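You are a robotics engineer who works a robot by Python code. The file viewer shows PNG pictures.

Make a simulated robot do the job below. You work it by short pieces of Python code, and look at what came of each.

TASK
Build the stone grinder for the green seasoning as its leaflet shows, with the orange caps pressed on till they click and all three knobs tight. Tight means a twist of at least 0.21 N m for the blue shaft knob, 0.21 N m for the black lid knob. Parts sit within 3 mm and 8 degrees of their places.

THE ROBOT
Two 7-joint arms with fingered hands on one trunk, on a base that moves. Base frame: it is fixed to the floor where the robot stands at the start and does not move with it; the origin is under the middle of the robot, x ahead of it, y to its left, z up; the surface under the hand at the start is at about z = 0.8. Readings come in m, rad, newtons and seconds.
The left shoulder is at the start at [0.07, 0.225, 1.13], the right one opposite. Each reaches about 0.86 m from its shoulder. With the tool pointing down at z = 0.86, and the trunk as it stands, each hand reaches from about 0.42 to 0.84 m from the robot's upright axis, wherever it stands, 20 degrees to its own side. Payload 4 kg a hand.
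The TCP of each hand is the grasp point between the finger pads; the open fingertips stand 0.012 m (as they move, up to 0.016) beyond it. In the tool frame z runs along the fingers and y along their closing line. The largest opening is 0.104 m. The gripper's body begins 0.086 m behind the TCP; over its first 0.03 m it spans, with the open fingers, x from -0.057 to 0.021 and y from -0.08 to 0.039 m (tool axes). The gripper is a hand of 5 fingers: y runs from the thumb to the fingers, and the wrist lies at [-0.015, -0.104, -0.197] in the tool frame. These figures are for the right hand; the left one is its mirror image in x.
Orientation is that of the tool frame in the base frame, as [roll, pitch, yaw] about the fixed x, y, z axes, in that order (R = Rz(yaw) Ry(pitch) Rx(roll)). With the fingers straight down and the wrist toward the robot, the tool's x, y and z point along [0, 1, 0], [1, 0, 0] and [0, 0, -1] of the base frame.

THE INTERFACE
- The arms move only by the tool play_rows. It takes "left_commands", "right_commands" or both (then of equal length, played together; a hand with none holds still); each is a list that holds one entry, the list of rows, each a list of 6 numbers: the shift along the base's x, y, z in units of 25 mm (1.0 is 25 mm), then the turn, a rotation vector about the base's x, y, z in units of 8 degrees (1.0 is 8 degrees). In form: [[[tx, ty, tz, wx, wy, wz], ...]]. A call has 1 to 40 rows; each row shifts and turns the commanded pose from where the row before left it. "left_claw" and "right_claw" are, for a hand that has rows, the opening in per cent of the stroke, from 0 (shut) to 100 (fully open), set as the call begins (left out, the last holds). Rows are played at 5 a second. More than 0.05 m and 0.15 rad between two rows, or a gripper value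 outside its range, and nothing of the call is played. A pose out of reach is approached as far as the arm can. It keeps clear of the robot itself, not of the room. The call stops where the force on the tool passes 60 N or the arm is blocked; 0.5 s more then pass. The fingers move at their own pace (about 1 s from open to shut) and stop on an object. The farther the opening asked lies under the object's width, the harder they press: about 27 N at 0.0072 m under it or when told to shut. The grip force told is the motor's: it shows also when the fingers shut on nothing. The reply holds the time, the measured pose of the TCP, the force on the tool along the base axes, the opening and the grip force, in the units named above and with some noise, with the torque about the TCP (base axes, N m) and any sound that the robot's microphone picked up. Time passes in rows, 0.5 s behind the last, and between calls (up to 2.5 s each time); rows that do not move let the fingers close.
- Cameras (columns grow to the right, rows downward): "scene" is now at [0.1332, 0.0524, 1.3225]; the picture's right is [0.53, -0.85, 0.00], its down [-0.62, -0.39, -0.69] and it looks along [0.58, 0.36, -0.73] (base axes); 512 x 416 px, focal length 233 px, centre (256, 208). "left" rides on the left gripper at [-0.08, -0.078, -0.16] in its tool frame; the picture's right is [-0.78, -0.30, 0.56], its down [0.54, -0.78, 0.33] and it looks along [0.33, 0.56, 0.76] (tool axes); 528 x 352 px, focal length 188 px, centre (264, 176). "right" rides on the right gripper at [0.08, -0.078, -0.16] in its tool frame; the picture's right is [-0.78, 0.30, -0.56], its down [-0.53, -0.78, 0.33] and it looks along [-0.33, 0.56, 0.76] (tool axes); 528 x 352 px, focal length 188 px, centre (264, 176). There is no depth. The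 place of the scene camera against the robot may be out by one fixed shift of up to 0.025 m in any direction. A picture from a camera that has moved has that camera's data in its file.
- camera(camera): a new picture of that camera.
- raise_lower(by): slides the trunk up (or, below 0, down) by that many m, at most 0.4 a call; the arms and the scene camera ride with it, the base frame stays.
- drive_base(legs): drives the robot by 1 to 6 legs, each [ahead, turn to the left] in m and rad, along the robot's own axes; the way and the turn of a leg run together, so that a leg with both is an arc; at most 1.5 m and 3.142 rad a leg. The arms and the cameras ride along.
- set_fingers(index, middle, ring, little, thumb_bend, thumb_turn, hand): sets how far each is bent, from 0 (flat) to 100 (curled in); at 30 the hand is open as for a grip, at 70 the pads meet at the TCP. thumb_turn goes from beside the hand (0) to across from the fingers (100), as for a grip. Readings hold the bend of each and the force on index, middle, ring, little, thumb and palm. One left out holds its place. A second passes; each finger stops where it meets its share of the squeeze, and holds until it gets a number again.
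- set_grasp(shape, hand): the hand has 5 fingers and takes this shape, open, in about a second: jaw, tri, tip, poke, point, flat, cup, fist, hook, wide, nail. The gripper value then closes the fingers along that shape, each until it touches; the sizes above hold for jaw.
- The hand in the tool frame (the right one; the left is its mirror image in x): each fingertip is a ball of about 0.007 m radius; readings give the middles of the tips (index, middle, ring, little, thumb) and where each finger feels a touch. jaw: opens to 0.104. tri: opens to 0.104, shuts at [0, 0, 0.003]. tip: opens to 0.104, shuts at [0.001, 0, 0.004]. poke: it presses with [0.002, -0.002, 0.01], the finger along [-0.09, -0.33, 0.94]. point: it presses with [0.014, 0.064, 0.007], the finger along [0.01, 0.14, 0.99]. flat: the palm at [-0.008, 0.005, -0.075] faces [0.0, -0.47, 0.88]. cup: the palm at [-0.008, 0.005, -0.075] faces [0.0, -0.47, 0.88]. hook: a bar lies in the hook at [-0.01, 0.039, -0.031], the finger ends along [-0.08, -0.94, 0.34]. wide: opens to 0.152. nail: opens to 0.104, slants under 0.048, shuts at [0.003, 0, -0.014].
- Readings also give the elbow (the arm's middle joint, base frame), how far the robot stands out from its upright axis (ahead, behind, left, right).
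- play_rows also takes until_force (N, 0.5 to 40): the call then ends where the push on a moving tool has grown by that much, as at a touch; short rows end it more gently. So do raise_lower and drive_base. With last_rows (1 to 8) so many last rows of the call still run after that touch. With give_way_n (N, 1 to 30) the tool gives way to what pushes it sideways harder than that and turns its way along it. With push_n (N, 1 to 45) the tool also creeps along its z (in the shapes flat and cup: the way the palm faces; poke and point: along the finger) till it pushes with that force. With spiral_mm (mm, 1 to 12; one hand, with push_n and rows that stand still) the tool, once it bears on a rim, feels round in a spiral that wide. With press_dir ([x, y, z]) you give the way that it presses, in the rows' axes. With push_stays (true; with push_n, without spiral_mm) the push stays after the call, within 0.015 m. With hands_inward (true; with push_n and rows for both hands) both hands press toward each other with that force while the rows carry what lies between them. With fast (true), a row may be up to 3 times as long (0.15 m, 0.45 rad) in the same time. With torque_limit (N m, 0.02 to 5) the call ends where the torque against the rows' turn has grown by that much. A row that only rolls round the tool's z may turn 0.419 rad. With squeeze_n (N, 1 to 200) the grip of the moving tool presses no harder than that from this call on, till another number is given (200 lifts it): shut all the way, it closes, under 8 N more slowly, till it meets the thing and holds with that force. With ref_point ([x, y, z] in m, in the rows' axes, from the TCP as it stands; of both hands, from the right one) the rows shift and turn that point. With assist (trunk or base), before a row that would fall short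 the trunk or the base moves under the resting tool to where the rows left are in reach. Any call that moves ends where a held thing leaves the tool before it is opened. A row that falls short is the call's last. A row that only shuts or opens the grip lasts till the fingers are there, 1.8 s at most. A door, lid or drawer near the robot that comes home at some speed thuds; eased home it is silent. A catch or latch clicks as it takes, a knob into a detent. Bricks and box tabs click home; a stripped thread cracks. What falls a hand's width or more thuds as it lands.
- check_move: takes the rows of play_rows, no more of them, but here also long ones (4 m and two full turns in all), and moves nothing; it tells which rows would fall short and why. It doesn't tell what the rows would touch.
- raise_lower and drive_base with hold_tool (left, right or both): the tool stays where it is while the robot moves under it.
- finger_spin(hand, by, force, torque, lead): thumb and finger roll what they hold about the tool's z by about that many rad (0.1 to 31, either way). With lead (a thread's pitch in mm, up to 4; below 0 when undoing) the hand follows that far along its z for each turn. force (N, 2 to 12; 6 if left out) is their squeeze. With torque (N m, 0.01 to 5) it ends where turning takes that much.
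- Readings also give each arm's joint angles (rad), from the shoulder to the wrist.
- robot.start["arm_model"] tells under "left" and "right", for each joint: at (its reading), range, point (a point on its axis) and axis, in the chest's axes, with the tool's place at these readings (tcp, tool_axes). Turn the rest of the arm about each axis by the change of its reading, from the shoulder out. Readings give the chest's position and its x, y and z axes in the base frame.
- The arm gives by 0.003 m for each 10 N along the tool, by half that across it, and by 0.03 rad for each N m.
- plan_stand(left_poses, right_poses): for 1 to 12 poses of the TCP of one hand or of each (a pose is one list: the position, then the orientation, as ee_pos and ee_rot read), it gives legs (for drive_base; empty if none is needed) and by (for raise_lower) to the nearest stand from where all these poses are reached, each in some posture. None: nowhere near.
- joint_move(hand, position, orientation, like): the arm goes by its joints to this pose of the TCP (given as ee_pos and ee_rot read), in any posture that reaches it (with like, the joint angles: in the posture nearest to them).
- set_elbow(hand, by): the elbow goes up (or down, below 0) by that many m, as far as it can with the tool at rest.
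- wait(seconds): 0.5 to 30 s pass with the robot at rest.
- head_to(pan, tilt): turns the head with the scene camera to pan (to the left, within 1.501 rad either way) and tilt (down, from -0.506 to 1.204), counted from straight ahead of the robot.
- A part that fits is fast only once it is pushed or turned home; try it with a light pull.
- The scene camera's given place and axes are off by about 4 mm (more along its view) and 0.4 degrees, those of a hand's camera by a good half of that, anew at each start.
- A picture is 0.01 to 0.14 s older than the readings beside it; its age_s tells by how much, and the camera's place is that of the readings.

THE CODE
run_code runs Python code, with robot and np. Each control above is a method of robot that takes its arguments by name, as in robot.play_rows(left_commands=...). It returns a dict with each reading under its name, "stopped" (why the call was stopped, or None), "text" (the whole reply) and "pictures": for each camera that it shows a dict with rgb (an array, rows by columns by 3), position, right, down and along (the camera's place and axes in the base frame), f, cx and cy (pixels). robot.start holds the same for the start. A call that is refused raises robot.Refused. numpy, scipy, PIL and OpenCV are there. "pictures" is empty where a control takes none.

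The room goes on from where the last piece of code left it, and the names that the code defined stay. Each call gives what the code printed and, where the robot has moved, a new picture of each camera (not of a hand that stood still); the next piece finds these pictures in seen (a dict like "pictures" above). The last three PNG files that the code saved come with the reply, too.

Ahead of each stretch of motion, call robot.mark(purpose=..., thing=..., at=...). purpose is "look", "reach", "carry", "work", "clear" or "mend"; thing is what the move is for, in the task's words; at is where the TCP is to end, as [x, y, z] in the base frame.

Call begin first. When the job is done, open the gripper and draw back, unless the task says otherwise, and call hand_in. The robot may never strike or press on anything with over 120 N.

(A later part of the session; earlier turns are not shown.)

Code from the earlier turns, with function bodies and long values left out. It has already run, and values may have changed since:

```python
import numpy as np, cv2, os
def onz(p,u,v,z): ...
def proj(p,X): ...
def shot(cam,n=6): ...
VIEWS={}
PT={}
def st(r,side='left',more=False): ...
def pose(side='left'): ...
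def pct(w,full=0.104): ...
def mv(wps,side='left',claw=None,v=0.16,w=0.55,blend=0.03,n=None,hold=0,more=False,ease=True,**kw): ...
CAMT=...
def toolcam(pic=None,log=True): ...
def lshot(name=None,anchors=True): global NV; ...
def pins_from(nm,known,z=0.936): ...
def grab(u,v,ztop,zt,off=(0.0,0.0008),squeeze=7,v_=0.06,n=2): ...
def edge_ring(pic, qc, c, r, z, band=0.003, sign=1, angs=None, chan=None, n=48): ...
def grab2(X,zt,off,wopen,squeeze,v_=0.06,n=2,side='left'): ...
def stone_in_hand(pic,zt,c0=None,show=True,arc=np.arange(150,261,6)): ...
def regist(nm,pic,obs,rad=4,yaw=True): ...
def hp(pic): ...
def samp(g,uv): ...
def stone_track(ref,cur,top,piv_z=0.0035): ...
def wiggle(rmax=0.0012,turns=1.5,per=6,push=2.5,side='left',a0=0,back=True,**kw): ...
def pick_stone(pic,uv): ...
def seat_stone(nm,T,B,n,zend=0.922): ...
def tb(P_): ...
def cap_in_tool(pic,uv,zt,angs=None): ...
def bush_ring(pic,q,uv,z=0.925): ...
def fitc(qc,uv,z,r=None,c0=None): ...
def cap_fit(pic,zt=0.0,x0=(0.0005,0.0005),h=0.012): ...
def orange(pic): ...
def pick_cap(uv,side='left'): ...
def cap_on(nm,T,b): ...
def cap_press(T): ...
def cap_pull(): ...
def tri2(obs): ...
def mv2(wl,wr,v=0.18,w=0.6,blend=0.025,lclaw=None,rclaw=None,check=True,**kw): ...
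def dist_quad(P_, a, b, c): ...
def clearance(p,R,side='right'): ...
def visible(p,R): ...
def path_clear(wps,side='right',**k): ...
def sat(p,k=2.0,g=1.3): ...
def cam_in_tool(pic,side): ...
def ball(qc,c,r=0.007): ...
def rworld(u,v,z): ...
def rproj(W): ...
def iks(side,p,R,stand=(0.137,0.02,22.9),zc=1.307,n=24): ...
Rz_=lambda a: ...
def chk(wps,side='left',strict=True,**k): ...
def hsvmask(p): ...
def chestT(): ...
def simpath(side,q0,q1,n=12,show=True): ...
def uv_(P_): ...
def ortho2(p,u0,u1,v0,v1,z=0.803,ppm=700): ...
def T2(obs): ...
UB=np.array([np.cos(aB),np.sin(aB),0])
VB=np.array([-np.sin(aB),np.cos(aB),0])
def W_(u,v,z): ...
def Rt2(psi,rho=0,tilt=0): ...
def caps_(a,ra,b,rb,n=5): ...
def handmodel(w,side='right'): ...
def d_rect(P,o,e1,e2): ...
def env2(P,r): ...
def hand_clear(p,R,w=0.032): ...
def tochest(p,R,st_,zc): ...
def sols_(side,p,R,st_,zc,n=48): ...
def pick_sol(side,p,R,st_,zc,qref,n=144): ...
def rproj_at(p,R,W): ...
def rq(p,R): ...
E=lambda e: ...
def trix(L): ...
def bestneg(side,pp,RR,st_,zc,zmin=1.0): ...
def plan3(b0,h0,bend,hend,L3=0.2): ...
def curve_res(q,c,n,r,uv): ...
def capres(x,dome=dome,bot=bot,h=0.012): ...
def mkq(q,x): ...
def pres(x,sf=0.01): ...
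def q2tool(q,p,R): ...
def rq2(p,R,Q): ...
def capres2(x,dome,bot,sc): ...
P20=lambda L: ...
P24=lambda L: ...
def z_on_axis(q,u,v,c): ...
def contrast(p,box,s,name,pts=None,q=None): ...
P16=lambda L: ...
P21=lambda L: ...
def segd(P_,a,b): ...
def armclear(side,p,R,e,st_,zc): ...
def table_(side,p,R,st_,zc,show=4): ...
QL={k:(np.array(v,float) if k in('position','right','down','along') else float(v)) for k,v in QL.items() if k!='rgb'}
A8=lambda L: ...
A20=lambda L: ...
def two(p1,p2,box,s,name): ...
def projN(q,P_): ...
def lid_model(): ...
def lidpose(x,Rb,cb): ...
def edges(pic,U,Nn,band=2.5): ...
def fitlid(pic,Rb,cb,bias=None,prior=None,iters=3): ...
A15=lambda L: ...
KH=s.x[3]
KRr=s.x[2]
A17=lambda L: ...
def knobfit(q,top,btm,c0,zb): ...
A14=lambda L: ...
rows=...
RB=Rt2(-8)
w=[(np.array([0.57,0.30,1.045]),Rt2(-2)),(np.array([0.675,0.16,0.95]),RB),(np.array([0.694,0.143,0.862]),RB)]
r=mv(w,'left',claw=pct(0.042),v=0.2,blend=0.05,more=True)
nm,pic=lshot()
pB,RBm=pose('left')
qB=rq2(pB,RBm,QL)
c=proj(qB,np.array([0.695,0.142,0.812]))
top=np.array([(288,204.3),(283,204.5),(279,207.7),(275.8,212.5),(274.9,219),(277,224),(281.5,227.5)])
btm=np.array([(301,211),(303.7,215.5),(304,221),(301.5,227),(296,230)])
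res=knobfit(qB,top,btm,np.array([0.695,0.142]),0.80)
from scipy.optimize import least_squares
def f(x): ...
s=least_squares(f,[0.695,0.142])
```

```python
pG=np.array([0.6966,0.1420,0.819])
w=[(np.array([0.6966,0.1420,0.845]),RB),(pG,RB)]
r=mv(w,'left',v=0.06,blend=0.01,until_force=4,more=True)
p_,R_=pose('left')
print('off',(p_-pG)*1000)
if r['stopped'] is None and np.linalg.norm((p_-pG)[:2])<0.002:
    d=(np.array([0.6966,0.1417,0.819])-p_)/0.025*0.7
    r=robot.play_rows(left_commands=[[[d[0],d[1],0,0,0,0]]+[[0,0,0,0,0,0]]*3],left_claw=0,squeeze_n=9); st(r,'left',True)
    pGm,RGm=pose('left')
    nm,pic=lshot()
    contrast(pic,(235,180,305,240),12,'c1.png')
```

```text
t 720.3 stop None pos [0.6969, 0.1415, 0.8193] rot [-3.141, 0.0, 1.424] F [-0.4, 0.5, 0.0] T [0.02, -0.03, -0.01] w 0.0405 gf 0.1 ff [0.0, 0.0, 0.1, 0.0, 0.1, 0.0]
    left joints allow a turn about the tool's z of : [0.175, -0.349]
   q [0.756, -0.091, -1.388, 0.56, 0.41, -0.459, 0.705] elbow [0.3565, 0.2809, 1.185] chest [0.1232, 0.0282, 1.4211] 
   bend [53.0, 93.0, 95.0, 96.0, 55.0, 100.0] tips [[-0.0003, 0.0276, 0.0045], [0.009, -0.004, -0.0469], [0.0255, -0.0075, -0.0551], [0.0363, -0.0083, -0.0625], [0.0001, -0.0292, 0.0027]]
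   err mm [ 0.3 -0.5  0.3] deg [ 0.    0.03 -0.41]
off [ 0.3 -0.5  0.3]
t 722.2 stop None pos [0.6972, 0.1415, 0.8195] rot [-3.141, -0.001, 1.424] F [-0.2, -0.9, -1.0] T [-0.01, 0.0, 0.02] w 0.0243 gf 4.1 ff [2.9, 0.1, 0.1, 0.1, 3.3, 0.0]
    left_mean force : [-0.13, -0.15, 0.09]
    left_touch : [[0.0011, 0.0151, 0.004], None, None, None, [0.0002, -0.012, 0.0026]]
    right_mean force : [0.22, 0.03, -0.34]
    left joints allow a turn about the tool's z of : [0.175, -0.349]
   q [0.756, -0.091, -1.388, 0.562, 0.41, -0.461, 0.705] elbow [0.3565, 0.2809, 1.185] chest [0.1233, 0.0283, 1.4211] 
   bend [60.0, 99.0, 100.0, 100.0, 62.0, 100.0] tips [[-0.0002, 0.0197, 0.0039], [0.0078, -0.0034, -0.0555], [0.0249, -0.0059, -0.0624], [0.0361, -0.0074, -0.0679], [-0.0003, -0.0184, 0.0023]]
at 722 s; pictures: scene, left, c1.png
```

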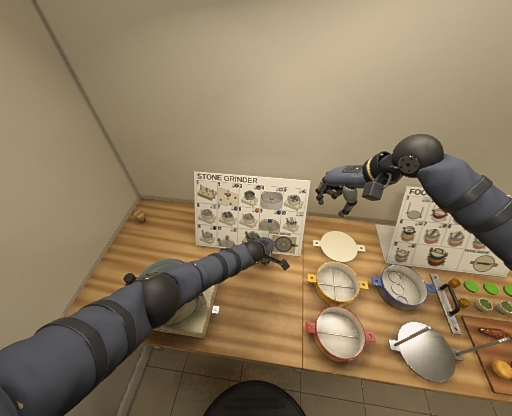

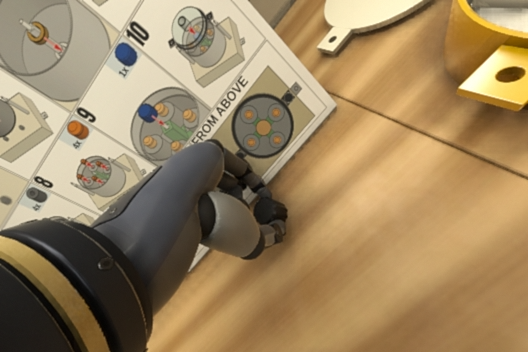

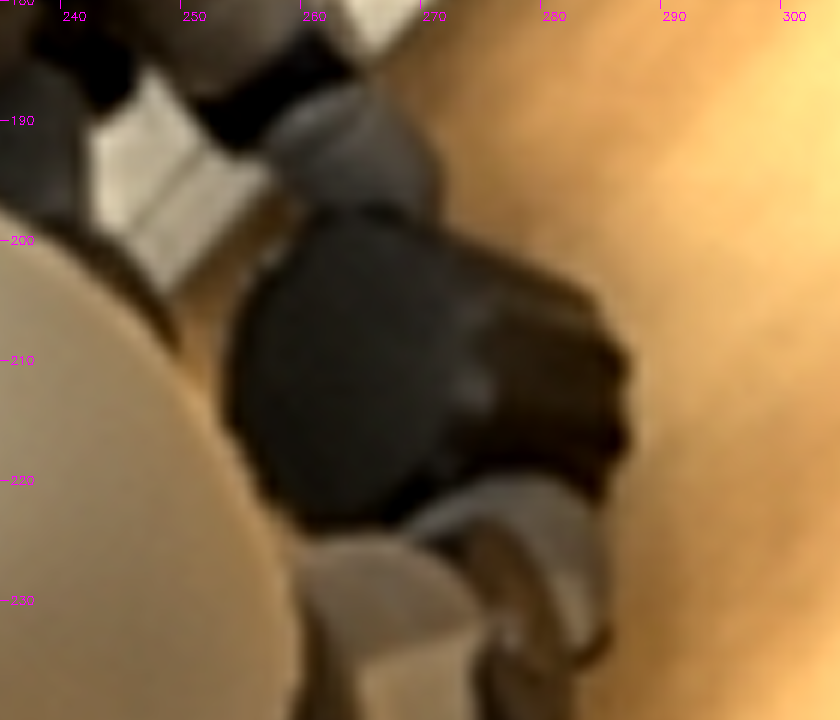

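```python
robot.mark(purpose='carry',thing='second black lid knob',at=[0.4727,0.2887,0.976])
RP=Rt2(8)
w=[(np.array([0.6965,0.1415,0.85]),RB),(np.array([0.66,0.16,0.96]),Rt2(-5)),(np.array([0.55,0.235,1.035]),Rt2(2)),(np.array([0.4735,0.2882,1.03]),RP),(np.array([0.4727,0.2887,1.0136]),RP)]
chk(w,'left',v=0.15,blend=0.03)
r=mv(w,'left',v=0.15,blend=0.03,more=True)
nm,pic=lshot()
pH,RH=pose('left'); qH=rq2(pH,RH,QL)
pts=[proj(qH,np.array([0.4727,0.2887,z])) for z in (0.968,0.951)]
print(pts)
contrast(pic,(240,185,330,250),10,'c1.png')
```

```text
16 rows; every row is in reach
t 725.9 stop None pos [0.4729, 0.2893, 1.0135] rot [-3.138, -0.001, 1.706] F [0.5, -0.4, 0.0] T [0.0, 0.01, -0.02] w 0.0219 gf 3.9 ff [2.9, 0.0, 0.0, 0.0, 3.2, 0.0]
    left_touch : [[0.0013, 0.0151, 0.004], None, None, None, [0.0011, -0.0113, 0.003]]
    left joints allow a turn about the tool's z of : [4.363, -0.873]
   q [0.581, 0.901, -1.269, 2.224, 0.206, -1.253, 1.215] elbow [0.1783, 0.5342, 1.2423] chest [0.1234, 0.0283, 1.4206] 
   bend [60.0, 99.0, 100.0, 100.0, 63.0, 100.0] tips [[-0.0002, 0.0197, 0.0039], [0.0078, -0.0034, -0.0555], [0.0249, -0.0059, -0.0624], [0.0364, -0.0061, -0.0688], [-0.0003, -0.0184, 0.0023]]
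   err mm [ 0.2  0.6 -0.1] deg [ 0.03  0.21 -0.25]
[array([289.0597, 218.7802]), array([295.315 , 220.8673])]
at 726 s; pictures: scene, left, c1.png
```

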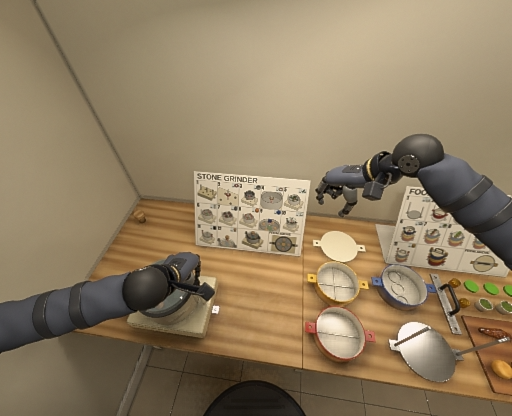

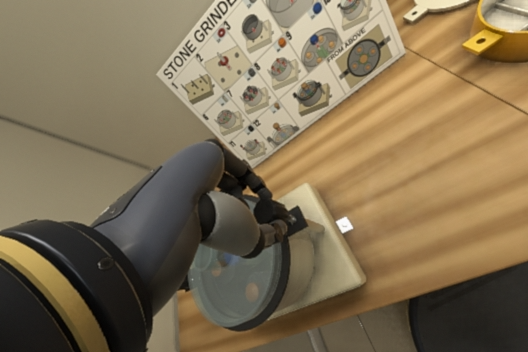

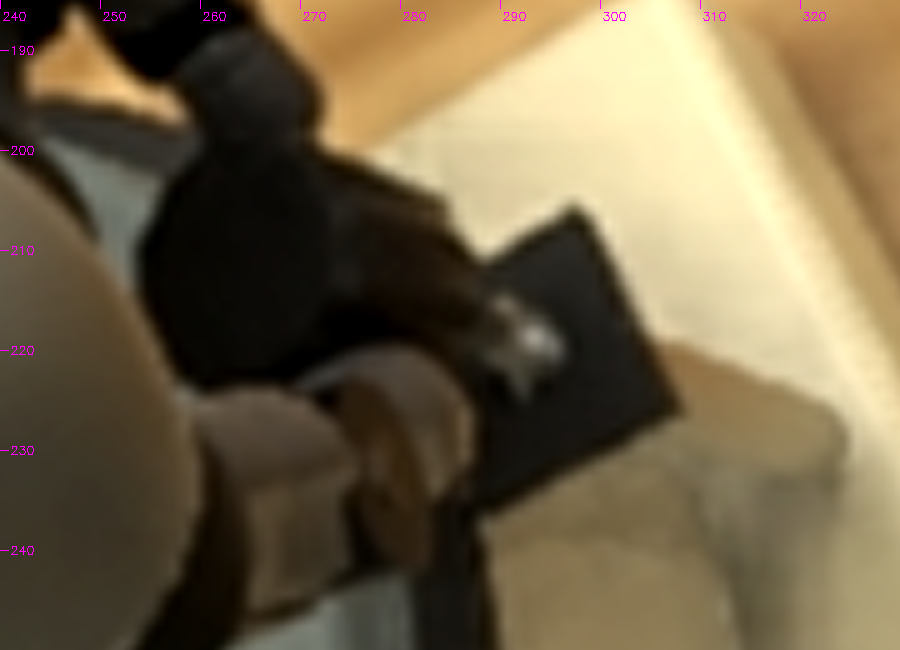

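```python
from PIL import Image, ImageDraw
pic12=shot('left',12)
def zoomg(pic,box,s,name,gam=0.5,curves=[],q=None):
    a=np.asarray(pic['rgb']).astype(float)[box[1]:box[3],box[0]:box[2]]/255
    a=(np.clip(a,0,1)**gam*255).astype(np.uint8)
    im=Image.fromarray(a).resize((a.shape[1]*s,a.shape[0]*s),Image.BICUBIC)
    d=ImageDraw.Draw(im)
    for x in range((box[0]//5+1)*5,box[2],5): d.line([((x-box[0])*s,0),((x-box[0])*s,6)],fill=(255,0,255)); d.text(((x-box[0])*s+1,6),str(x),fill=(255,0,255))
    for y in range((box[1]//5+1)*5,box[3],5): d.line([(0,(y-box[1])*s),(6,(y-box[1])*s)],fill=(255,0,255)); d.text((7,(y-box[1])*s),str(y),fill=(255,0,255))
    for (c,rad,col) in curves:
        for t in np.linspace(0,2*np.pi,40):
            u,v=proj(q,np.array(c)+rad*np.array([np.cos(t),np.sin(t),0]))
            x,y=(u-box[0])*s,(v-box[1])*s
            d.ellipse([x-1,y-1,x+1,y+1],fill=col)
    im.save(name)
kb=pH+RH@np.array([0.0005,0.0005,0.0195]); kt=kb+np.array([0,0,KH])
zoomg(pic12,(250,192,315,240),15,'c1.png',0.5)
zoomg(pic12,(250,192,315,240),15,'c2.png',0.5,[((0.4727,0.2887,0.968),0.004,(0,255,0)),((0.4727,0.2887,0.951),0.004,(0,255,255)),(kb,KRr,(255,0,0)),(kt,KRr,(255,255,0))],qH)
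print(kb)
for uv in [(297.8,205.3),(308,226.2),(288.5,211),(288,236.5)]:
    X=onz(qH,uv[0],uv[1],0.951); print(X,uv_(X))
print(uv_(np.array([0.4727,0.2887,0])),uv_(np.array([0.458,0.389,0])))
```

```text
[0.4733 0.2899 0.994 ]
[0.4901 0.2796 0.951 ] [0.525 0.207]
[0.4615 0.275  0.951 ] [0.496 0.206]
[0.4878 0.2941 0.951 ] [0.525 0.221]
[0.4578 0.3038 0.951 ] [0.496 0.235]
[0.509 0.218] [0.509 0.32 ]
at 726 s; pictures: c1.png, c2.png
```

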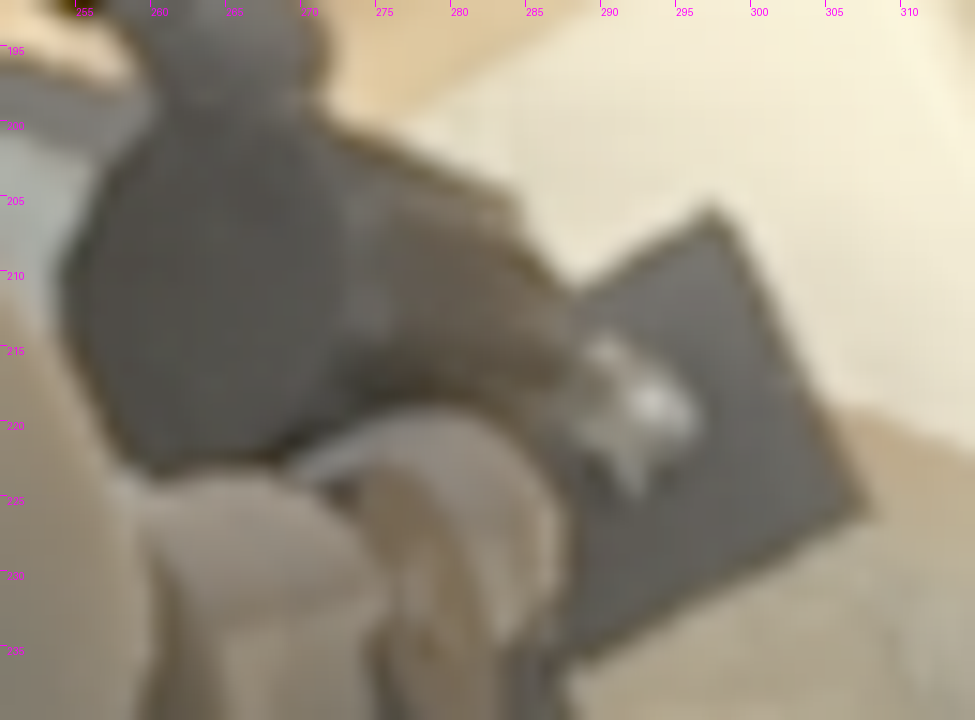

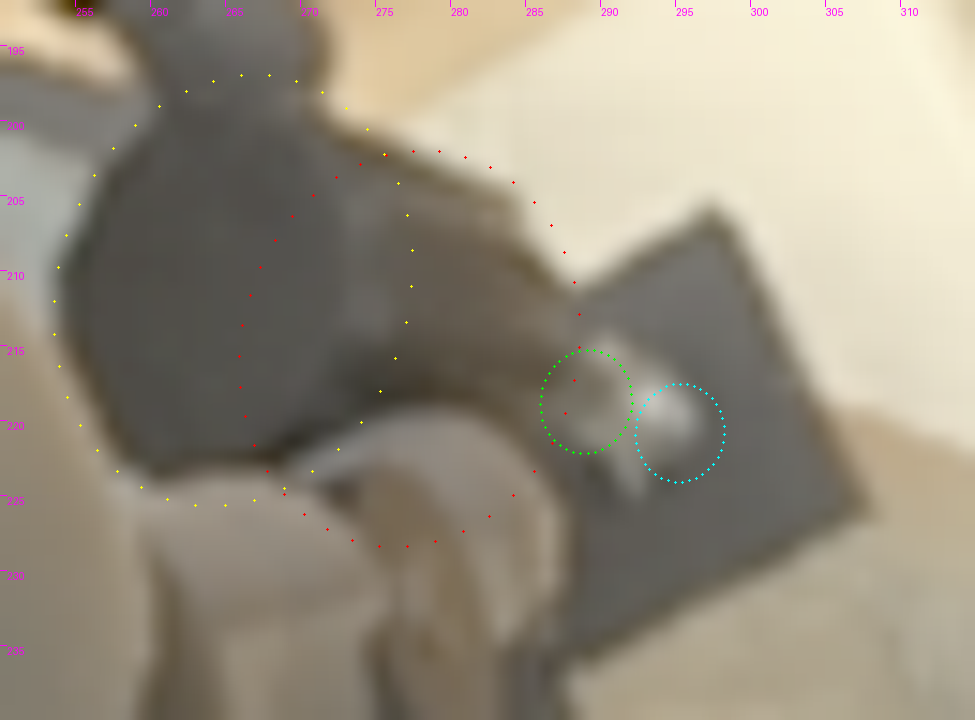

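```python
sb=onz(qH,293.9,219.9,0.951); print('stud base',sb, 'ear mid', W_(0.5105,0.2195,0.951))
tgt=(sb[:2]+np.array(W_(0.5105,0.2195,0.951))[:2])/2
d=tgt-(kb[:2]+np.array([0,0.0003])); print(tgt,d)
pT=pH+np.array([d[0],d[1],0]); 
w=[(pT+np.array([0,0,-0.012]),RP),(np.array([pT[0],pT[1],0.970]),RP)]
r=mv(w,'left',v=0.02,blend=0.004,until_force=2.2,more=True)
nm,pic=lshot()
zoomg(pic,(240,185,310,240),14,'c1.png',0.5)
```

```text
stud base [0.4745 0.2902 0.951 ] ear mid [0.474  0.2901 0.951 ]
[0.4742 0.2901] [ 0.001  -0.0001]
t 728.2 stop stopped in row 9 (left hand): the force on the tool changed by as much as was asked; the commanded pose now lies on the row's line, as far along as the tool got pos [0.4734, 0.2888, 0.9887] rot [3.136, -0.002, 1.715] F [-0.1, 0.6, -0.2] T [-0.01, 0.01, 0.01] w 0.0229 gf 5.0 ff [3.7, 0.0, 0.0, 0.1, 3.9, 0.0]
    left_touch : [[0.0016, 0.0151, 0.0045], None, None, None, [0.0011, -0.0119, 0.0027]]
    left joints allow a turn about the tool's z of : [4.363, -1.047]
    stopped in row 9 (left hand) : the force on the tool changed by as much as was asked; the commanded pose now lies on the row's line, as far along as the tool got
   q [0.557, 0.88, -1.302, 2.162, 0.14, -1.206, 1.248] elbow [0.1765, 0.5307, 1.2326] chest [0.1246, 0.028, 1.4205] 
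   bend [60.0, 99.0, 100.0, 100.0, 62.0, 100.0] tips [[-0.0002, 0.0197, 0.0039], [0.0078, -0.0034, -0.0555], [0.0248, -0.0054, -0.0635], [0.0372, -0.0056, -0.069], [-0.0003, -0.0184, 0.0023]]
   err mm [-0.5 -0.4 18.7] deg [ 0.16 -0.3   0.26]
at 728 s; pictures: scene, left, c1.png
```

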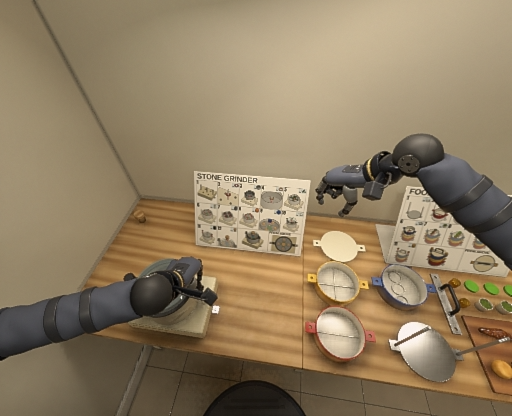

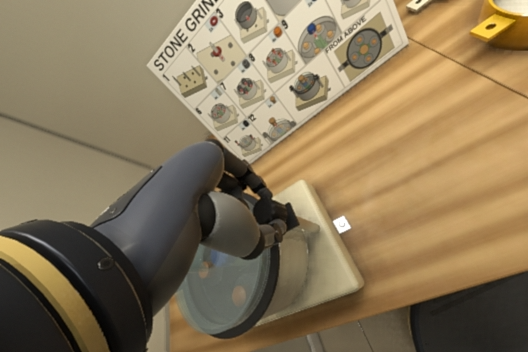

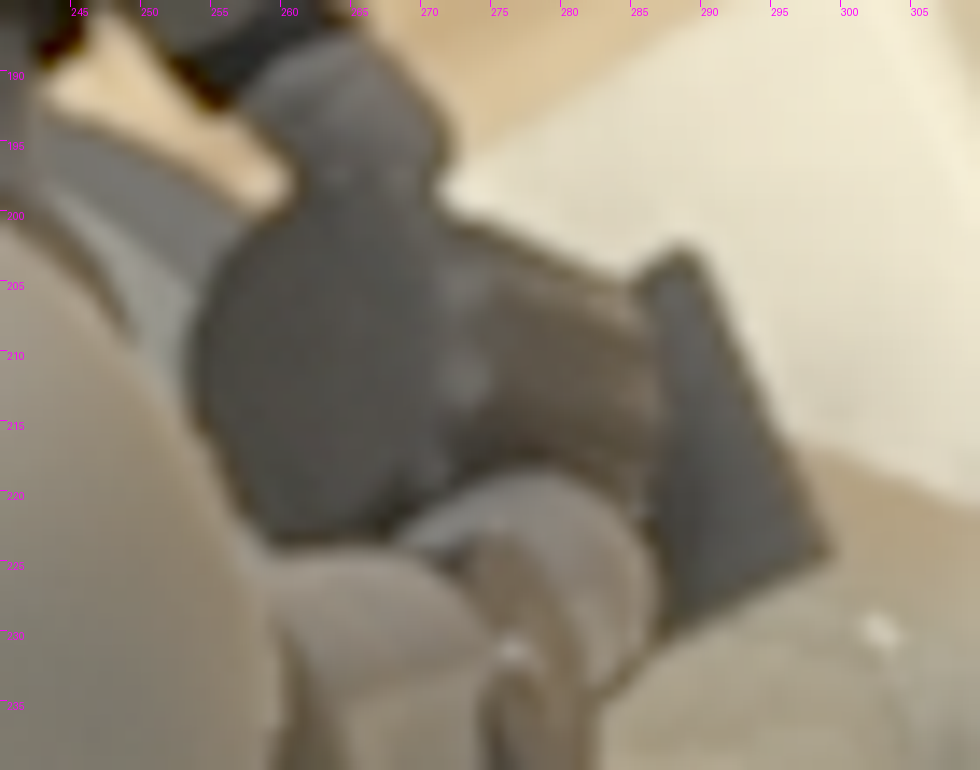

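```python
pC,RC=pose('left'); qC=rq2(pC,RC,QL); picC=shot('left',12)
ks=list(PT.keys()); print(ks[-14:])
for k in ks[-14:]:
    v=PT[k]
    print(k,type(v), [np.round(x,4) if isinstance(x,np.ndarray) and x.size==3 else type(x) for x in v] if isinstance(v,(tuple,list)) else list(v.keys()))
for uv in [(289,202.2),(299.6,224.5)]:
    X=onz(qC,uv[0],uv[1],0.951); print(X,np.round(uv_(X),4))
np.set_printoptions(precision=4,suppress=True)
```

```text
['yel', 'dhole', 'earR', 'pad2', 'spF', 'spH', 'spL', 'spN', 'spR', 'bk2', 'pF', 'pL', 'pN', 'pR']
Traceback (most recent call last):
  File "code277", line 6, in <module>
    print(k,type(v), [np.round(x,4) if isinstance(x,np.ndarray) and x.size==3 else type(x) for x in v] if isinstance(v,(tuple,list)) else list(v.keys()))
                                                                                                                                               ^^^^^^
AttributeError: 'numpy.ndarray' object has no attribute 'keys'
at 728 s; pictures: none, as the robot has not moved
```

```python
for uv in [(289,202.2),(299.6,224.5)]:
    X=onz(qC,uv[0],uv[1],0.951); print(X,uv_(X))
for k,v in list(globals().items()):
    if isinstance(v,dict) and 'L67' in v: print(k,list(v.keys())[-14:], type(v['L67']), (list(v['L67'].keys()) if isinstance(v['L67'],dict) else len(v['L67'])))
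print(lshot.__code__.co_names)
for k in ['pL','pR','earR']: print(k,PT[k])
```

```text
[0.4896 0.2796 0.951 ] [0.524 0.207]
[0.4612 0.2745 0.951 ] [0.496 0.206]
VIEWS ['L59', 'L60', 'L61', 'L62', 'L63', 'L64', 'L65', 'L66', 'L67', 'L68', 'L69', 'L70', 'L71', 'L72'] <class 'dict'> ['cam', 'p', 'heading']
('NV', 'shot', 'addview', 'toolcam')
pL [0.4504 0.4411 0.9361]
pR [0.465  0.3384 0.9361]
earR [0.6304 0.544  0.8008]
at 728 s; pictures: none, as the robot has not moved
```

```python
for k in list(VIEWS.keys())[-14:]:
    v=VIEWS[k]; print(k,v['cam'],list(v['p'].keys()),np.round(v['p']['position'],4),v['p'].get('t'))
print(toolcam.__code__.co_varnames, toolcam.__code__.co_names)
```

```text
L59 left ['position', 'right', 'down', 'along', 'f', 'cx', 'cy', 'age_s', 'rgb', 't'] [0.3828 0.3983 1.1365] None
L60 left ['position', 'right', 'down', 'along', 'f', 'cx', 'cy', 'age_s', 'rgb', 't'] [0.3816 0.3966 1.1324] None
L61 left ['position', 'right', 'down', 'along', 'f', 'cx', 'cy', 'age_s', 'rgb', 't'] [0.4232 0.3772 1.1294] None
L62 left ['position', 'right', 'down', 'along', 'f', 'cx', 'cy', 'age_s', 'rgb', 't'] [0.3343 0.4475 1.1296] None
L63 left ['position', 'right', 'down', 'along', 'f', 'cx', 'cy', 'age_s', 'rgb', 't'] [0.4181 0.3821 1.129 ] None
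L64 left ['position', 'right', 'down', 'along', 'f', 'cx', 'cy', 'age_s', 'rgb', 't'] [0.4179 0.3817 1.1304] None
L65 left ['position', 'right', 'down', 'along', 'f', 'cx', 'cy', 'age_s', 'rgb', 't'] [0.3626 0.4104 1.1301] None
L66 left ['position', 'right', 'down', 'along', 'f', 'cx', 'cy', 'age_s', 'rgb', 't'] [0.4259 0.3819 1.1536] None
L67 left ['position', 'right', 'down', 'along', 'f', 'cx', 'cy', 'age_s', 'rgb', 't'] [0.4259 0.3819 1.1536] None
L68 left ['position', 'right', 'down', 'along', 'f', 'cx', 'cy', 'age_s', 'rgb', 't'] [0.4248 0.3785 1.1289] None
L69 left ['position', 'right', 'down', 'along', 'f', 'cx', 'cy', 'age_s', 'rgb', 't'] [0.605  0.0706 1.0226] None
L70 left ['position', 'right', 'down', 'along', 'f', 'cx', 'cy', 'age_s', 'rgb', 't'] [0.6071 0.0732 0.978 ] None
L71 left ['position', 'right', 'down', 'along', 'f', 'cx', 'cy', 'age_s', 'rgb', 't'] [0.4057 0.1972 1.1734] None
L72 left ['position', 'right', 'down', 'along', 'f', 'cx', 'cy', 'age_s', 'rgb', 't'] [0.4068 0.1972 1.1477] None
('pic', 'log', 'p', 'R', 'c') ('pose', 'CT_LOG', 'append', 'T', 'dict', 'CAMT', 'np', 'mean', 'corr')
at 728 s; pictures: none, as the robot has not moved
```

```python
def M_(pic): return np.c_[pic['right'],pic['down'],pic['along']]
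A_=RC.T@M_(picC); c_=RC.T@(np.array(picC['position'])-pC); print(A_,c_)
print(CAMT if not isinstance(CAMT,dict) else {k:v for k,v in CAMT.items()})
def pr_(pic):
    R=M_(pic)@A_.T; U,_,Vt=np.linalg.svd(R); R=U@Vt
    return np.array(pic['position'])-R@c_, R
ims=[]
QV={}
for k in ['L56','L57','L58','L59','L60','L62','L65']:
    if k not in VIEWS: continue
    pc=VIEWS[k]['p']; p_,R_=pr_(pc); q_=rq2(p_,R_,QL); QV[k]=q_
    print(k,p_,proj(q_,np.array([0.4727,0.2887,0.968])),proj(q_,np.array([0.4727,0.2887,0.951])))
```

```text
[[-0.7771  0.5333  0.3341]
 [-0.2949 -0.7777  0.5552]
 [ 0.5558  0.3329  0.7617]] [-0.0808 -0.0782 -0.1596]
{'position': array([-0.0822, -0.0782, -0.1592]), 'right': array([-0.7761, -0.2955,  0.5572]), 'down': array([ 0.5347, -0.7765,  0.3332]), 'along': array([0.3345, 0.5566, 0.7604]), 'f': 187.6, 'cx': 264, 'cy': 176, 'rgb': array([[[146, 137, 110],
        [147, 137, 109],
        [146, 136, 109],
        ...,
        [138, 134, 125],
        [116, 109, 100],
        [ 85,  76,  64]],

       [[146, 137, 109],
        [146, 137, 109],
        [147, 137, 109],
        ...,
        [123, 116, 106],
        [ 94,  85,  71],
        [ 85,  72,  56]],

       [[145, 136, 108],
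        [146, 136, 109],
        [146, 136, 109],
        ...,
        [ 90,  81,  67],
        [ 90,  75,  56],
        [120,  99,  74]],

       ...,

       [[ 27,  25,  22],
        [ 26,  24,  22],
        [ 27,  24,  22],
        ...,
        [ 44,  43,  38],
        [ 44,  43,  38],
        [ 43,  42,  37]],

       [[ 27,  24,  22],
        [ 26,  24,  21],
        [ 26,  24,  21],
        ...,
        [ 44,  43,  38],
        [ 44,  42,  38],
        [ 43,  42,  38]],

       [[ 26,  24,  22],
        [ 27,  24,  22],
        [ 27,  24,  21],
        ...,
        [ 45,  43,  38],
        [ 45,  43,  39],
        [ 45,  43,  40]]], shape=(352, 528, 3), dtype=uint8)}
L56 [0.6201 0.06   0.8603] [-170.5834  912.7071] [-74.9667 803.6238]
L57 [0.6244 0.0518 0.8191] [-863.2533 1763.6442] [-475.2821 1302.3773]
L58 [0.4423 0.4883 1.0122] [496.1228 106.1672] [488.594  118.0909]
L59 [0.4454 0.4896 0.9757] [523.2134  76.2324] [511.1749  93.7314]
L60 [0.444  0.4881 0.9717] [522.0423  71.6917] [509.9489  89.901 ]
L62 [0.4405 0.482  0.9695] [349.8934  46.4781] [352.9594  59.3366]
L65 [0.4461 0.4853 0.9703] [450.3987  48.9487] [446.4009  66.0857]
at 728 s; pictures: none, as the robot has not moved
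```

```python
pc=VIEWS['L70']['p']; qG=rq2(pGm,RGm,QL)
top=np.array([(257.5,201.5),(254.6,206),(253.5,211.5),(254.7,217),(257,221.5),(260.5,224)])
btm=np.array([(284.5,205),(287.3,210),(287.5,217),(285.3,221.5)])
def fitk(q,p,R,top,btm,zb=0.0195):
    def f(x):
        b=p+R@np.array([x[0],x[1],zb]); n=R@np.array([0,0,-1.])
        return np.r_[np.ravel(curve_res(q,b+KH*n,n,KRr-0.0002,top)),np.ravel(curve_res(q,b,n,KRr-0.0002,btm))]
    s=least_squares(f,[0,0],x_scale=1e-3); return s.x,np.round(s.fun,2)
print(fitk(qG,pGm,RGm,top,btm))
print('table-based', RGm.T@(np.array([0.6966,0.1417,0.80])-pGm))
b=pGm+RGm@np.r_[fitk(qG,pGm,RGm,top,btm)[0],0.0195]
zoomg(pc,(245,190,300,235),16,'c1.png',0.5,[(b,KRr,(255,0,0)),(b+np.array([0,0,KH]),KRr,(255,255,0))],qG)
b2=pC+RC@np.r_[fitk(qG,pGm,RGm,top,btm)[0],0.0195]; print('knob bottom now',b2,uv_(b2))
zoomg(picC,(245,190,305,235),16,'c2.png',0.5,[(b2,KRr,(255,0,0)),(b2+np.array([0,0,KH]),KRr,(255,255,0))],qC)
pc=VIEWS['L65']['p']
zoomg(pc,(425,35,475,80),18,'c3.png',0.6)
```

```text
(array([0.0007, 0.0015]), array([-0.33, -0.05, -0.1 , -0.56, -0.21, -0.01, -0.48, -0.3 , -0.06, -0.31]))
table-based [ 0.0001 -0.0006  0.0195]
knob bottom now [0.4749 0.2897 0.9692] [0.511 0.219]
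at 728 s; pictures: c1.png, c2.png, c3.png
```

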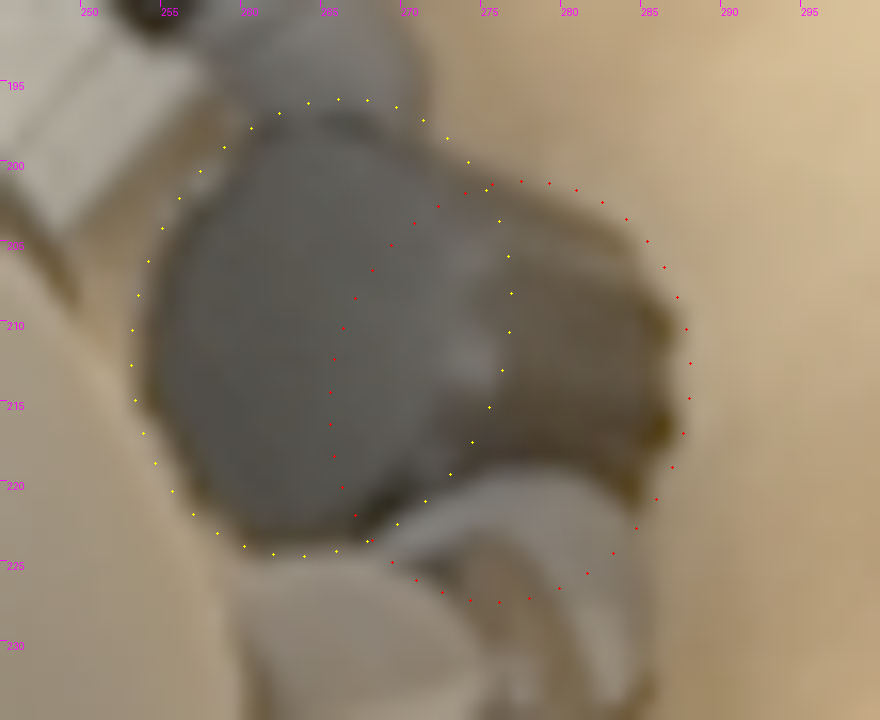

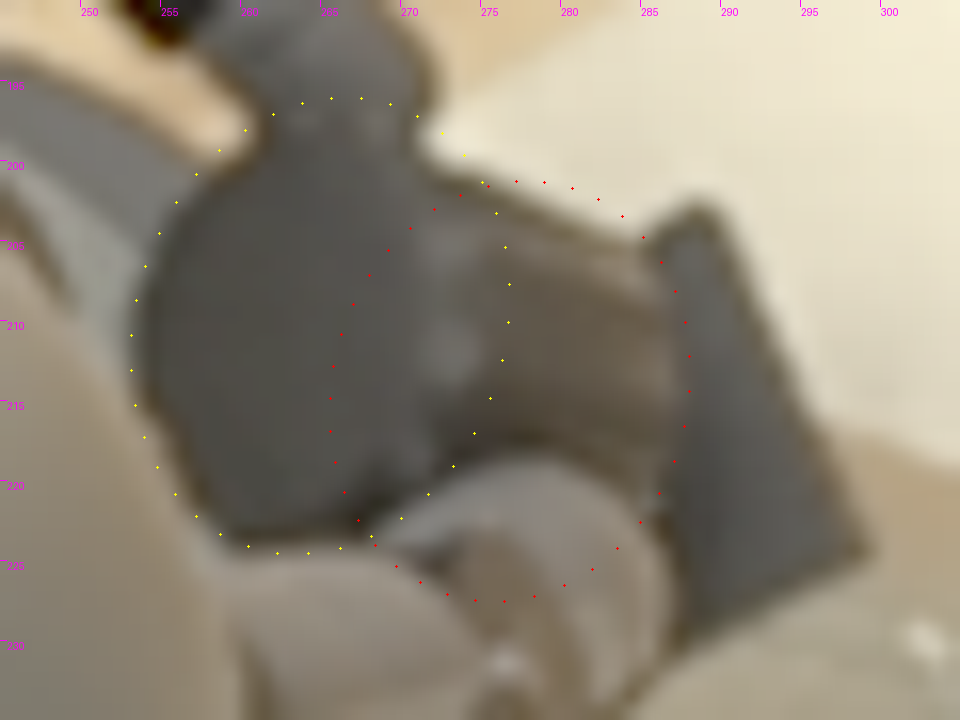

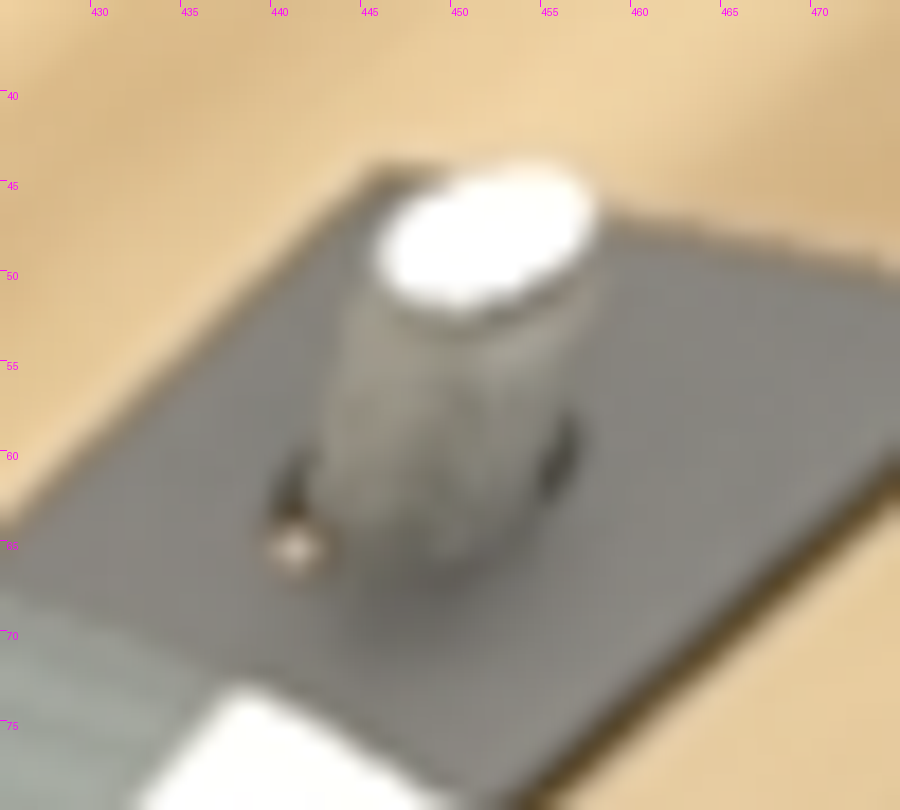

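```python
zoomg(pc,(420,35,495,85),13,'c3.png',0.7)
q5=QV['L65']
def uvv(X): 
    X=np.asarray(X); return np.array([X[:2]@np.asarray(UB)[:2],X[:2]@np.asarray(VB)[:2]])
for nm_,uv,z in [('base',(448.7,62.3),0.9515),('cornerA',(446,43.8),0.9515),('edge',(425,64.5),0.9515),('end',(475,50),0.9515),('edge2',(475,60.5),0.9515),('edge2b',(453.5,79),0.9515)]+[('top',(452,48.2),z) for z in (0.964,0.966,0.968,0.970)]:
    X=onz(q5,uv[0],uv[1],z); print(nm_,z,np.round(uvv(X),4))
for uv in [(288.8,202.0),(299.6,224.5),(288,230.5)]:
    X=onz(qC,uv[0],uv[1],0.9515); print('now',np.round(uvv(X),4))
print('knob',np.round(uvv(b2),4),'tcp',np.round(uvv(pC),4))
```

```text
base 0.9515 [0.51   0.2152]
cornerA 0.9515 [0.5249 0.2005]
edge 0.9515 [0.5239 0.2224]
end 0.9515 [0.5026 0.2006]
edge2 0.9515 [0.496  0.2087]
edge2b 0.9515 [0.4961 0.2271]
top 0.964 [0.5108 0.214 ]
top 0.966 [0.5097 0.2158]
top 0.968 [0.5086 0.2175]
top 0.97 [0.5075 0.2192]
now [0.5246 0.2069]
now [0.4954 0.2057]
now [0.4957 0.2209]
knob [0.5114 0.219 ] tcp [0.5098 0.2183]
at 728 s; pictures: c3.png
```

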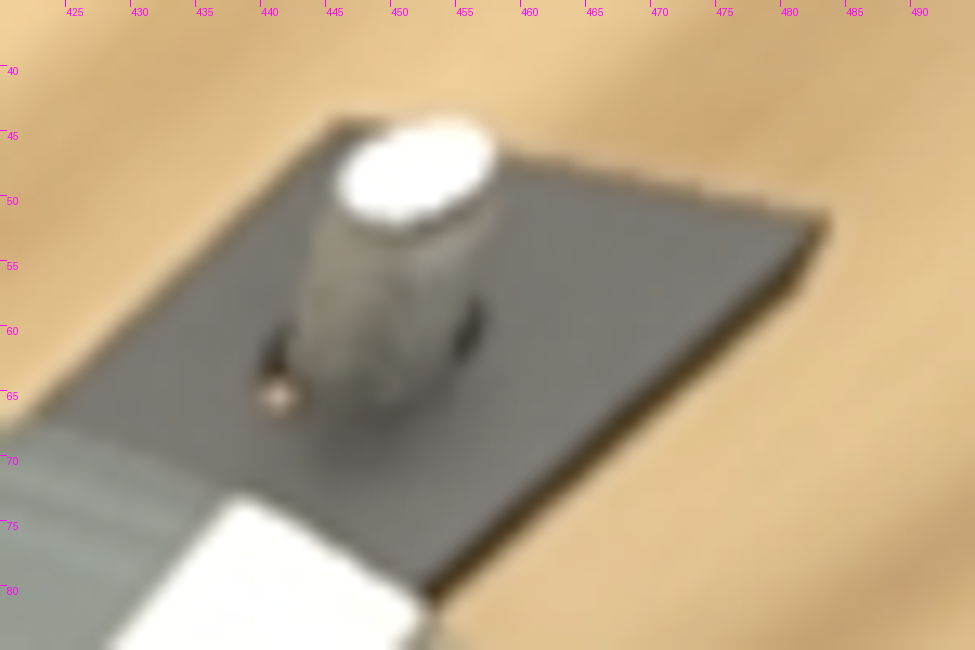

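```python
d=-0.0011*np.asarray(UB)+0.0017*np.asarray(VB)
pT=pC+d
rows=[[d[0]/0.025,d[1]/0.025,0,0,0,0],[0,0,0,0,0,0]]+[[0,0,-0.08,0,0,0]]*9
r=robot.play_rows(left_commands=[rows],until_force=2.5); st(r,'left',True)
print(pT)
nm,pic=lshot()
zoomg(pic,(240,185,310,240),14,'c1.png',0.5)
```

```text
t 729.7 stop stopped in row 5 (left hand): the force on the tool changed by as much as was asked; the commanded pose now lies on the row's line, as far along as the tool got pos [0.4718, 0.2932, 0.9882] rot [3.136, -0.002, 1.715] F [0.0, 1.1, -0.5] T [0.02, -0.02, 0.0] w 0.0246 gf 4.8 ff [4.3, 0.1, 0.0, 0.1, 4.5, 0.1]
    left_touch : [[0.002, 0.0144, 0.0036], None, None, None, [0.0015, -0.0124, 0.0037]]
    left joints allow a turn about the tool's z of : [4.363, -1.047]
    stopped in row 5 (left hand) : the force on the tool changed by as much as was asked; the commanded pose now lies on the row's line, as far along as the tool got
   q [0.552, 0.887, -1.3, 2.164, 0.138, -1.199, 1.248] elbow [0.1768, 0.5333, 1.2318] chest [0.1248, 0.028, 1.4205] 
   bend [61.0, 99.0, 100.0, 100.0, 61.0, 100.0] tips [[-0.0005, 0.0196, 0.0035], [0.0078, -0.0033, -0.0571], [0.0248, -0.0054, -0.0635], [0.036, -0.0063, -0.069], [-0.0003, -0.0184, 0.0023]]
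[0.4721 0.2903 0.9887]
at 730 s; pictures: scene, c1.png
```

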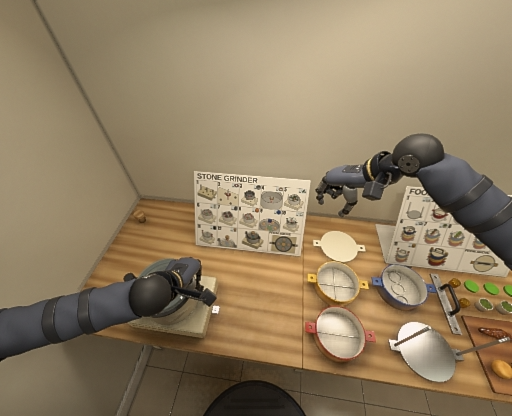

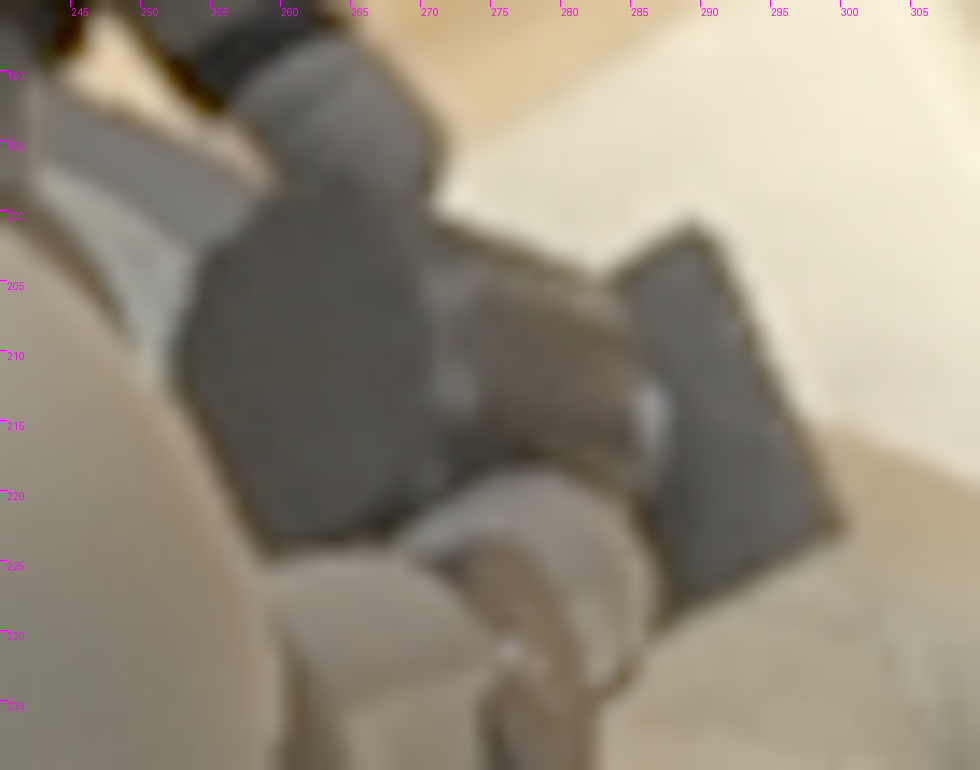

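```python
rr=robot.wait(seconds=0.5); st(rr,'left',True)
pD,RD=pose('left'); qD=rq2(pD,RD,QL); picD=shot('left',12)
for uv in [(289.4,200.3),(300.6,222.5),(288,229)]:
    X=onz(qD,uv[0],uv[1],0.9515); print('now',np.round(uvv(X),4))
print('tcp',np.round(uvv(pD),4))
zoomg(picD,(245,190,305,235),16,'c2.png',0.45)
zoomg(picC,(245,190,305,235),16,'c1.png',0.45)
```

```text
t 730.2 stop None pos [0.4717, 0.2931, 0.9883] rot [3.136, -0.002, 1.715] F [0.6, 1.1, 0.7] T [0.01, 0.01, -0.02] w 0.0246 gf 4.5 ff [3.3, 0.0, 0.1, 0.0, 3.4, 0.0]
    left_mean force : [-0.2, 0.02, -0.17]
    left_touch : [[0.0003, 0.014, 0.0033], None, None, None, [0.0003, -0.0119, 0.0028]]
    right_mean force : [0.05, -0.29, 0.09]
   q [0.552, 0.887, -1.3, 2.164, 0.138, -1.199, 1.248] elbow [0.1768, 0.5333, 1.2318] chest [0.1247, 0.028, 1.4206] 
   bend [60.0, 99.0, 100.0, 100.0, 61.0, 100.0] tips [[-0.0005, 0.0196, 0.0035], [0.0077, -0.0034, -0.0564], [0.0248, -0.0054, -0.0635], [0.036, -0.0063, -0.069], [-0.0006, -0.0176, 0.0032]]
now [0.5248 0.2098]
now [0.4956 0.2081]
now [0.4959 0.2246]
tcp [0.5087 0.2228]
at 730 s; pictures: scene, c2.png, c1.png
```

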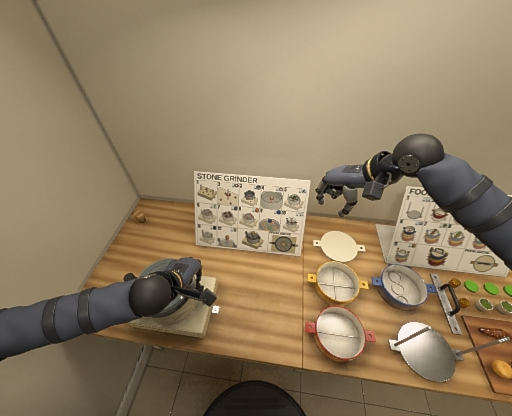

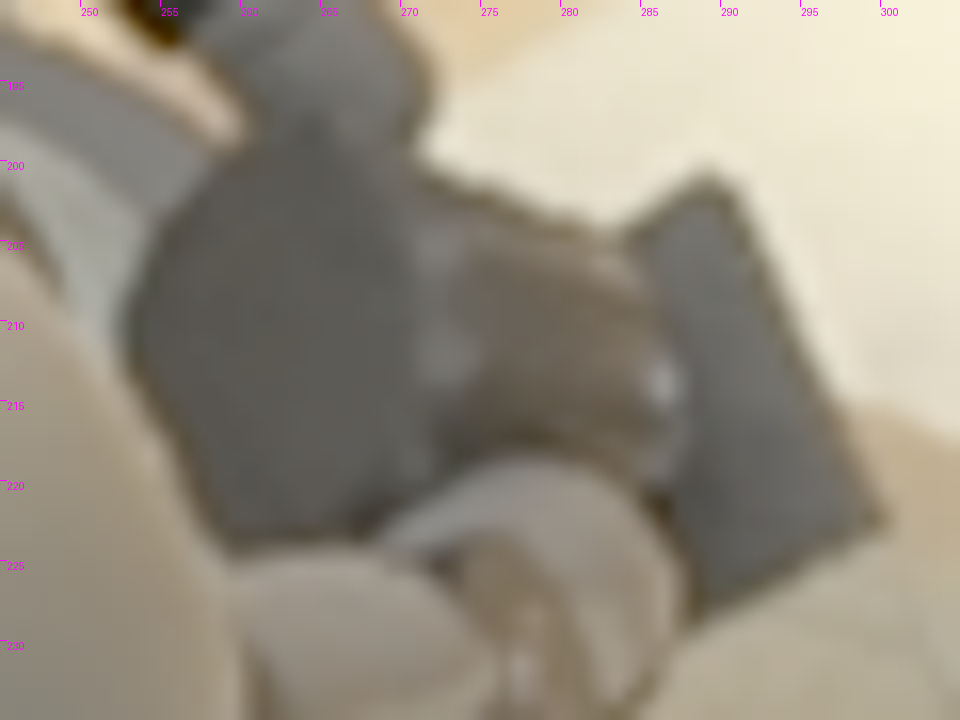

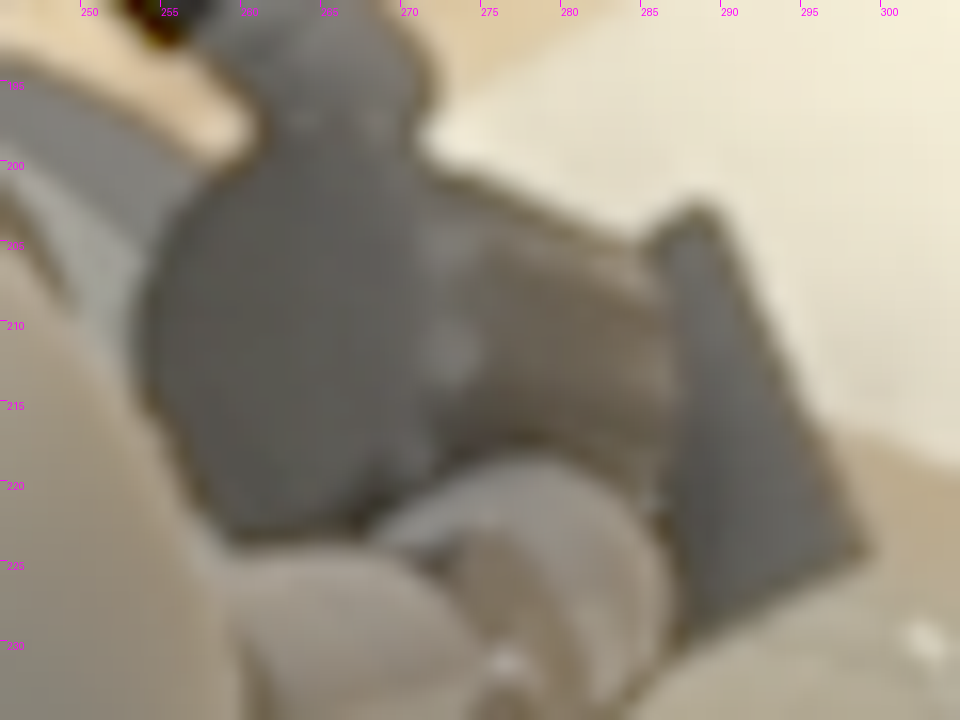

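```python
ze=0.9548; zs=ze+0.0138
def stud_from(q,cA,cB,ze):
    a=uvv(onz(q,cA[0],cA[1],ze)); b=uvv(onz(q,cB[0],cB[1],ze))
    return np.array([(a[0]+b[0])/2,(a[1]+b[1])/2+0.0145]),a,b
sD,a,b=stud_from(qD,(289.4,200.3),(300.6,222.5),ze); print('stud',sD,a,b)
sC,a,b=stud_from(qC,(288.8,202.0),(299.6,224.5),ze); print('stud first try',sC)
topD=np.array([(257.5,201),(254,205.7),(252.2,210.8),(254.5,216.5),(256.5,220.5),(259.5,224.3)])
btmD=np.array([(283,205.3),(285.5,209),(285.6,212),(284.8,217),(284,219.5)])
for gap in (0,0.001,0.002):
    xy,res=fitk(qD,pD,RD,topD,btmD,zb=pD[2]-zs-gap); kbD=pD+RD@np.r_[xy,pD[2]-zs-gap]
    print(gap,xy,res,'knob',uvv(kbD),'need',sD-uvv(kbD))
xy,res=fitk(qD,pD,RD,topD,btmD,zb=pD[2]-zs-0.0007); kbD=pD+RD@np.r_[xy,pD[2]-zs-0.0007]
S=np.asarray(UB)*sD[0]+np.asarray(VB)*sD[1]
zoomg(picD,(245,190,305,235),16,'c2.png',0.45,[(kbD,KRr,(255,0,0)),(kbD+np.array([0,0,KH]),KRr,(255,255,0)),(S+np.array([0,0,ze]),0.004,(0,255,255)),(S+np.array([0,0,zs]),0.004,(0,255,0))],qD)
sH,a,b=stud_from(qH,(297.8,205.3),(308,226.2),ze); SH=np.asarray(UB)*sH[0]+np.asarray(VB)*sH[1]
zoomg(pic12,(265,195,315,240),16,'c1.png',0.45,[(SH+np.array([0,0,ze]),0.004,(0,255,255)),(SH+np.array([0,0,zs]),0.004,(0,255,0))],qH)
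```

```text
stud [0.5089 0.2223] [0.5232 0.2086] [0.4946 0.207 ]
stud first try [0.5087 0.2196]
0 [0.0022 0.0028] [-1.24 -0.76 -0.13 -1.68 -1.22  0.63 -0.89 -0.37 -0.8  -1.03 -0.84] knob [0.5116 0.2251] need [-0.0028 -0.0028]
0.001 [0.0017 0.0024] [-1.38 -0.89 -0.24 -1.77 -1.29  0.58 -1.   -0.48 -0.9  -1.11 -0.92] knob [0.5112 0.2245] need [-0.0023 -0.0022]
0.002 [0.0012 0.002 ] [-1.52 -1.02 -0.36 -1.87 -1.36  0.54 -1.12 -0.59 -1.   -1.19 -1.  ] knob [0.5108 0.224 ] need [-0.0019 -0.0017]
at 730 s; pictures: c2.png, c1.png
```

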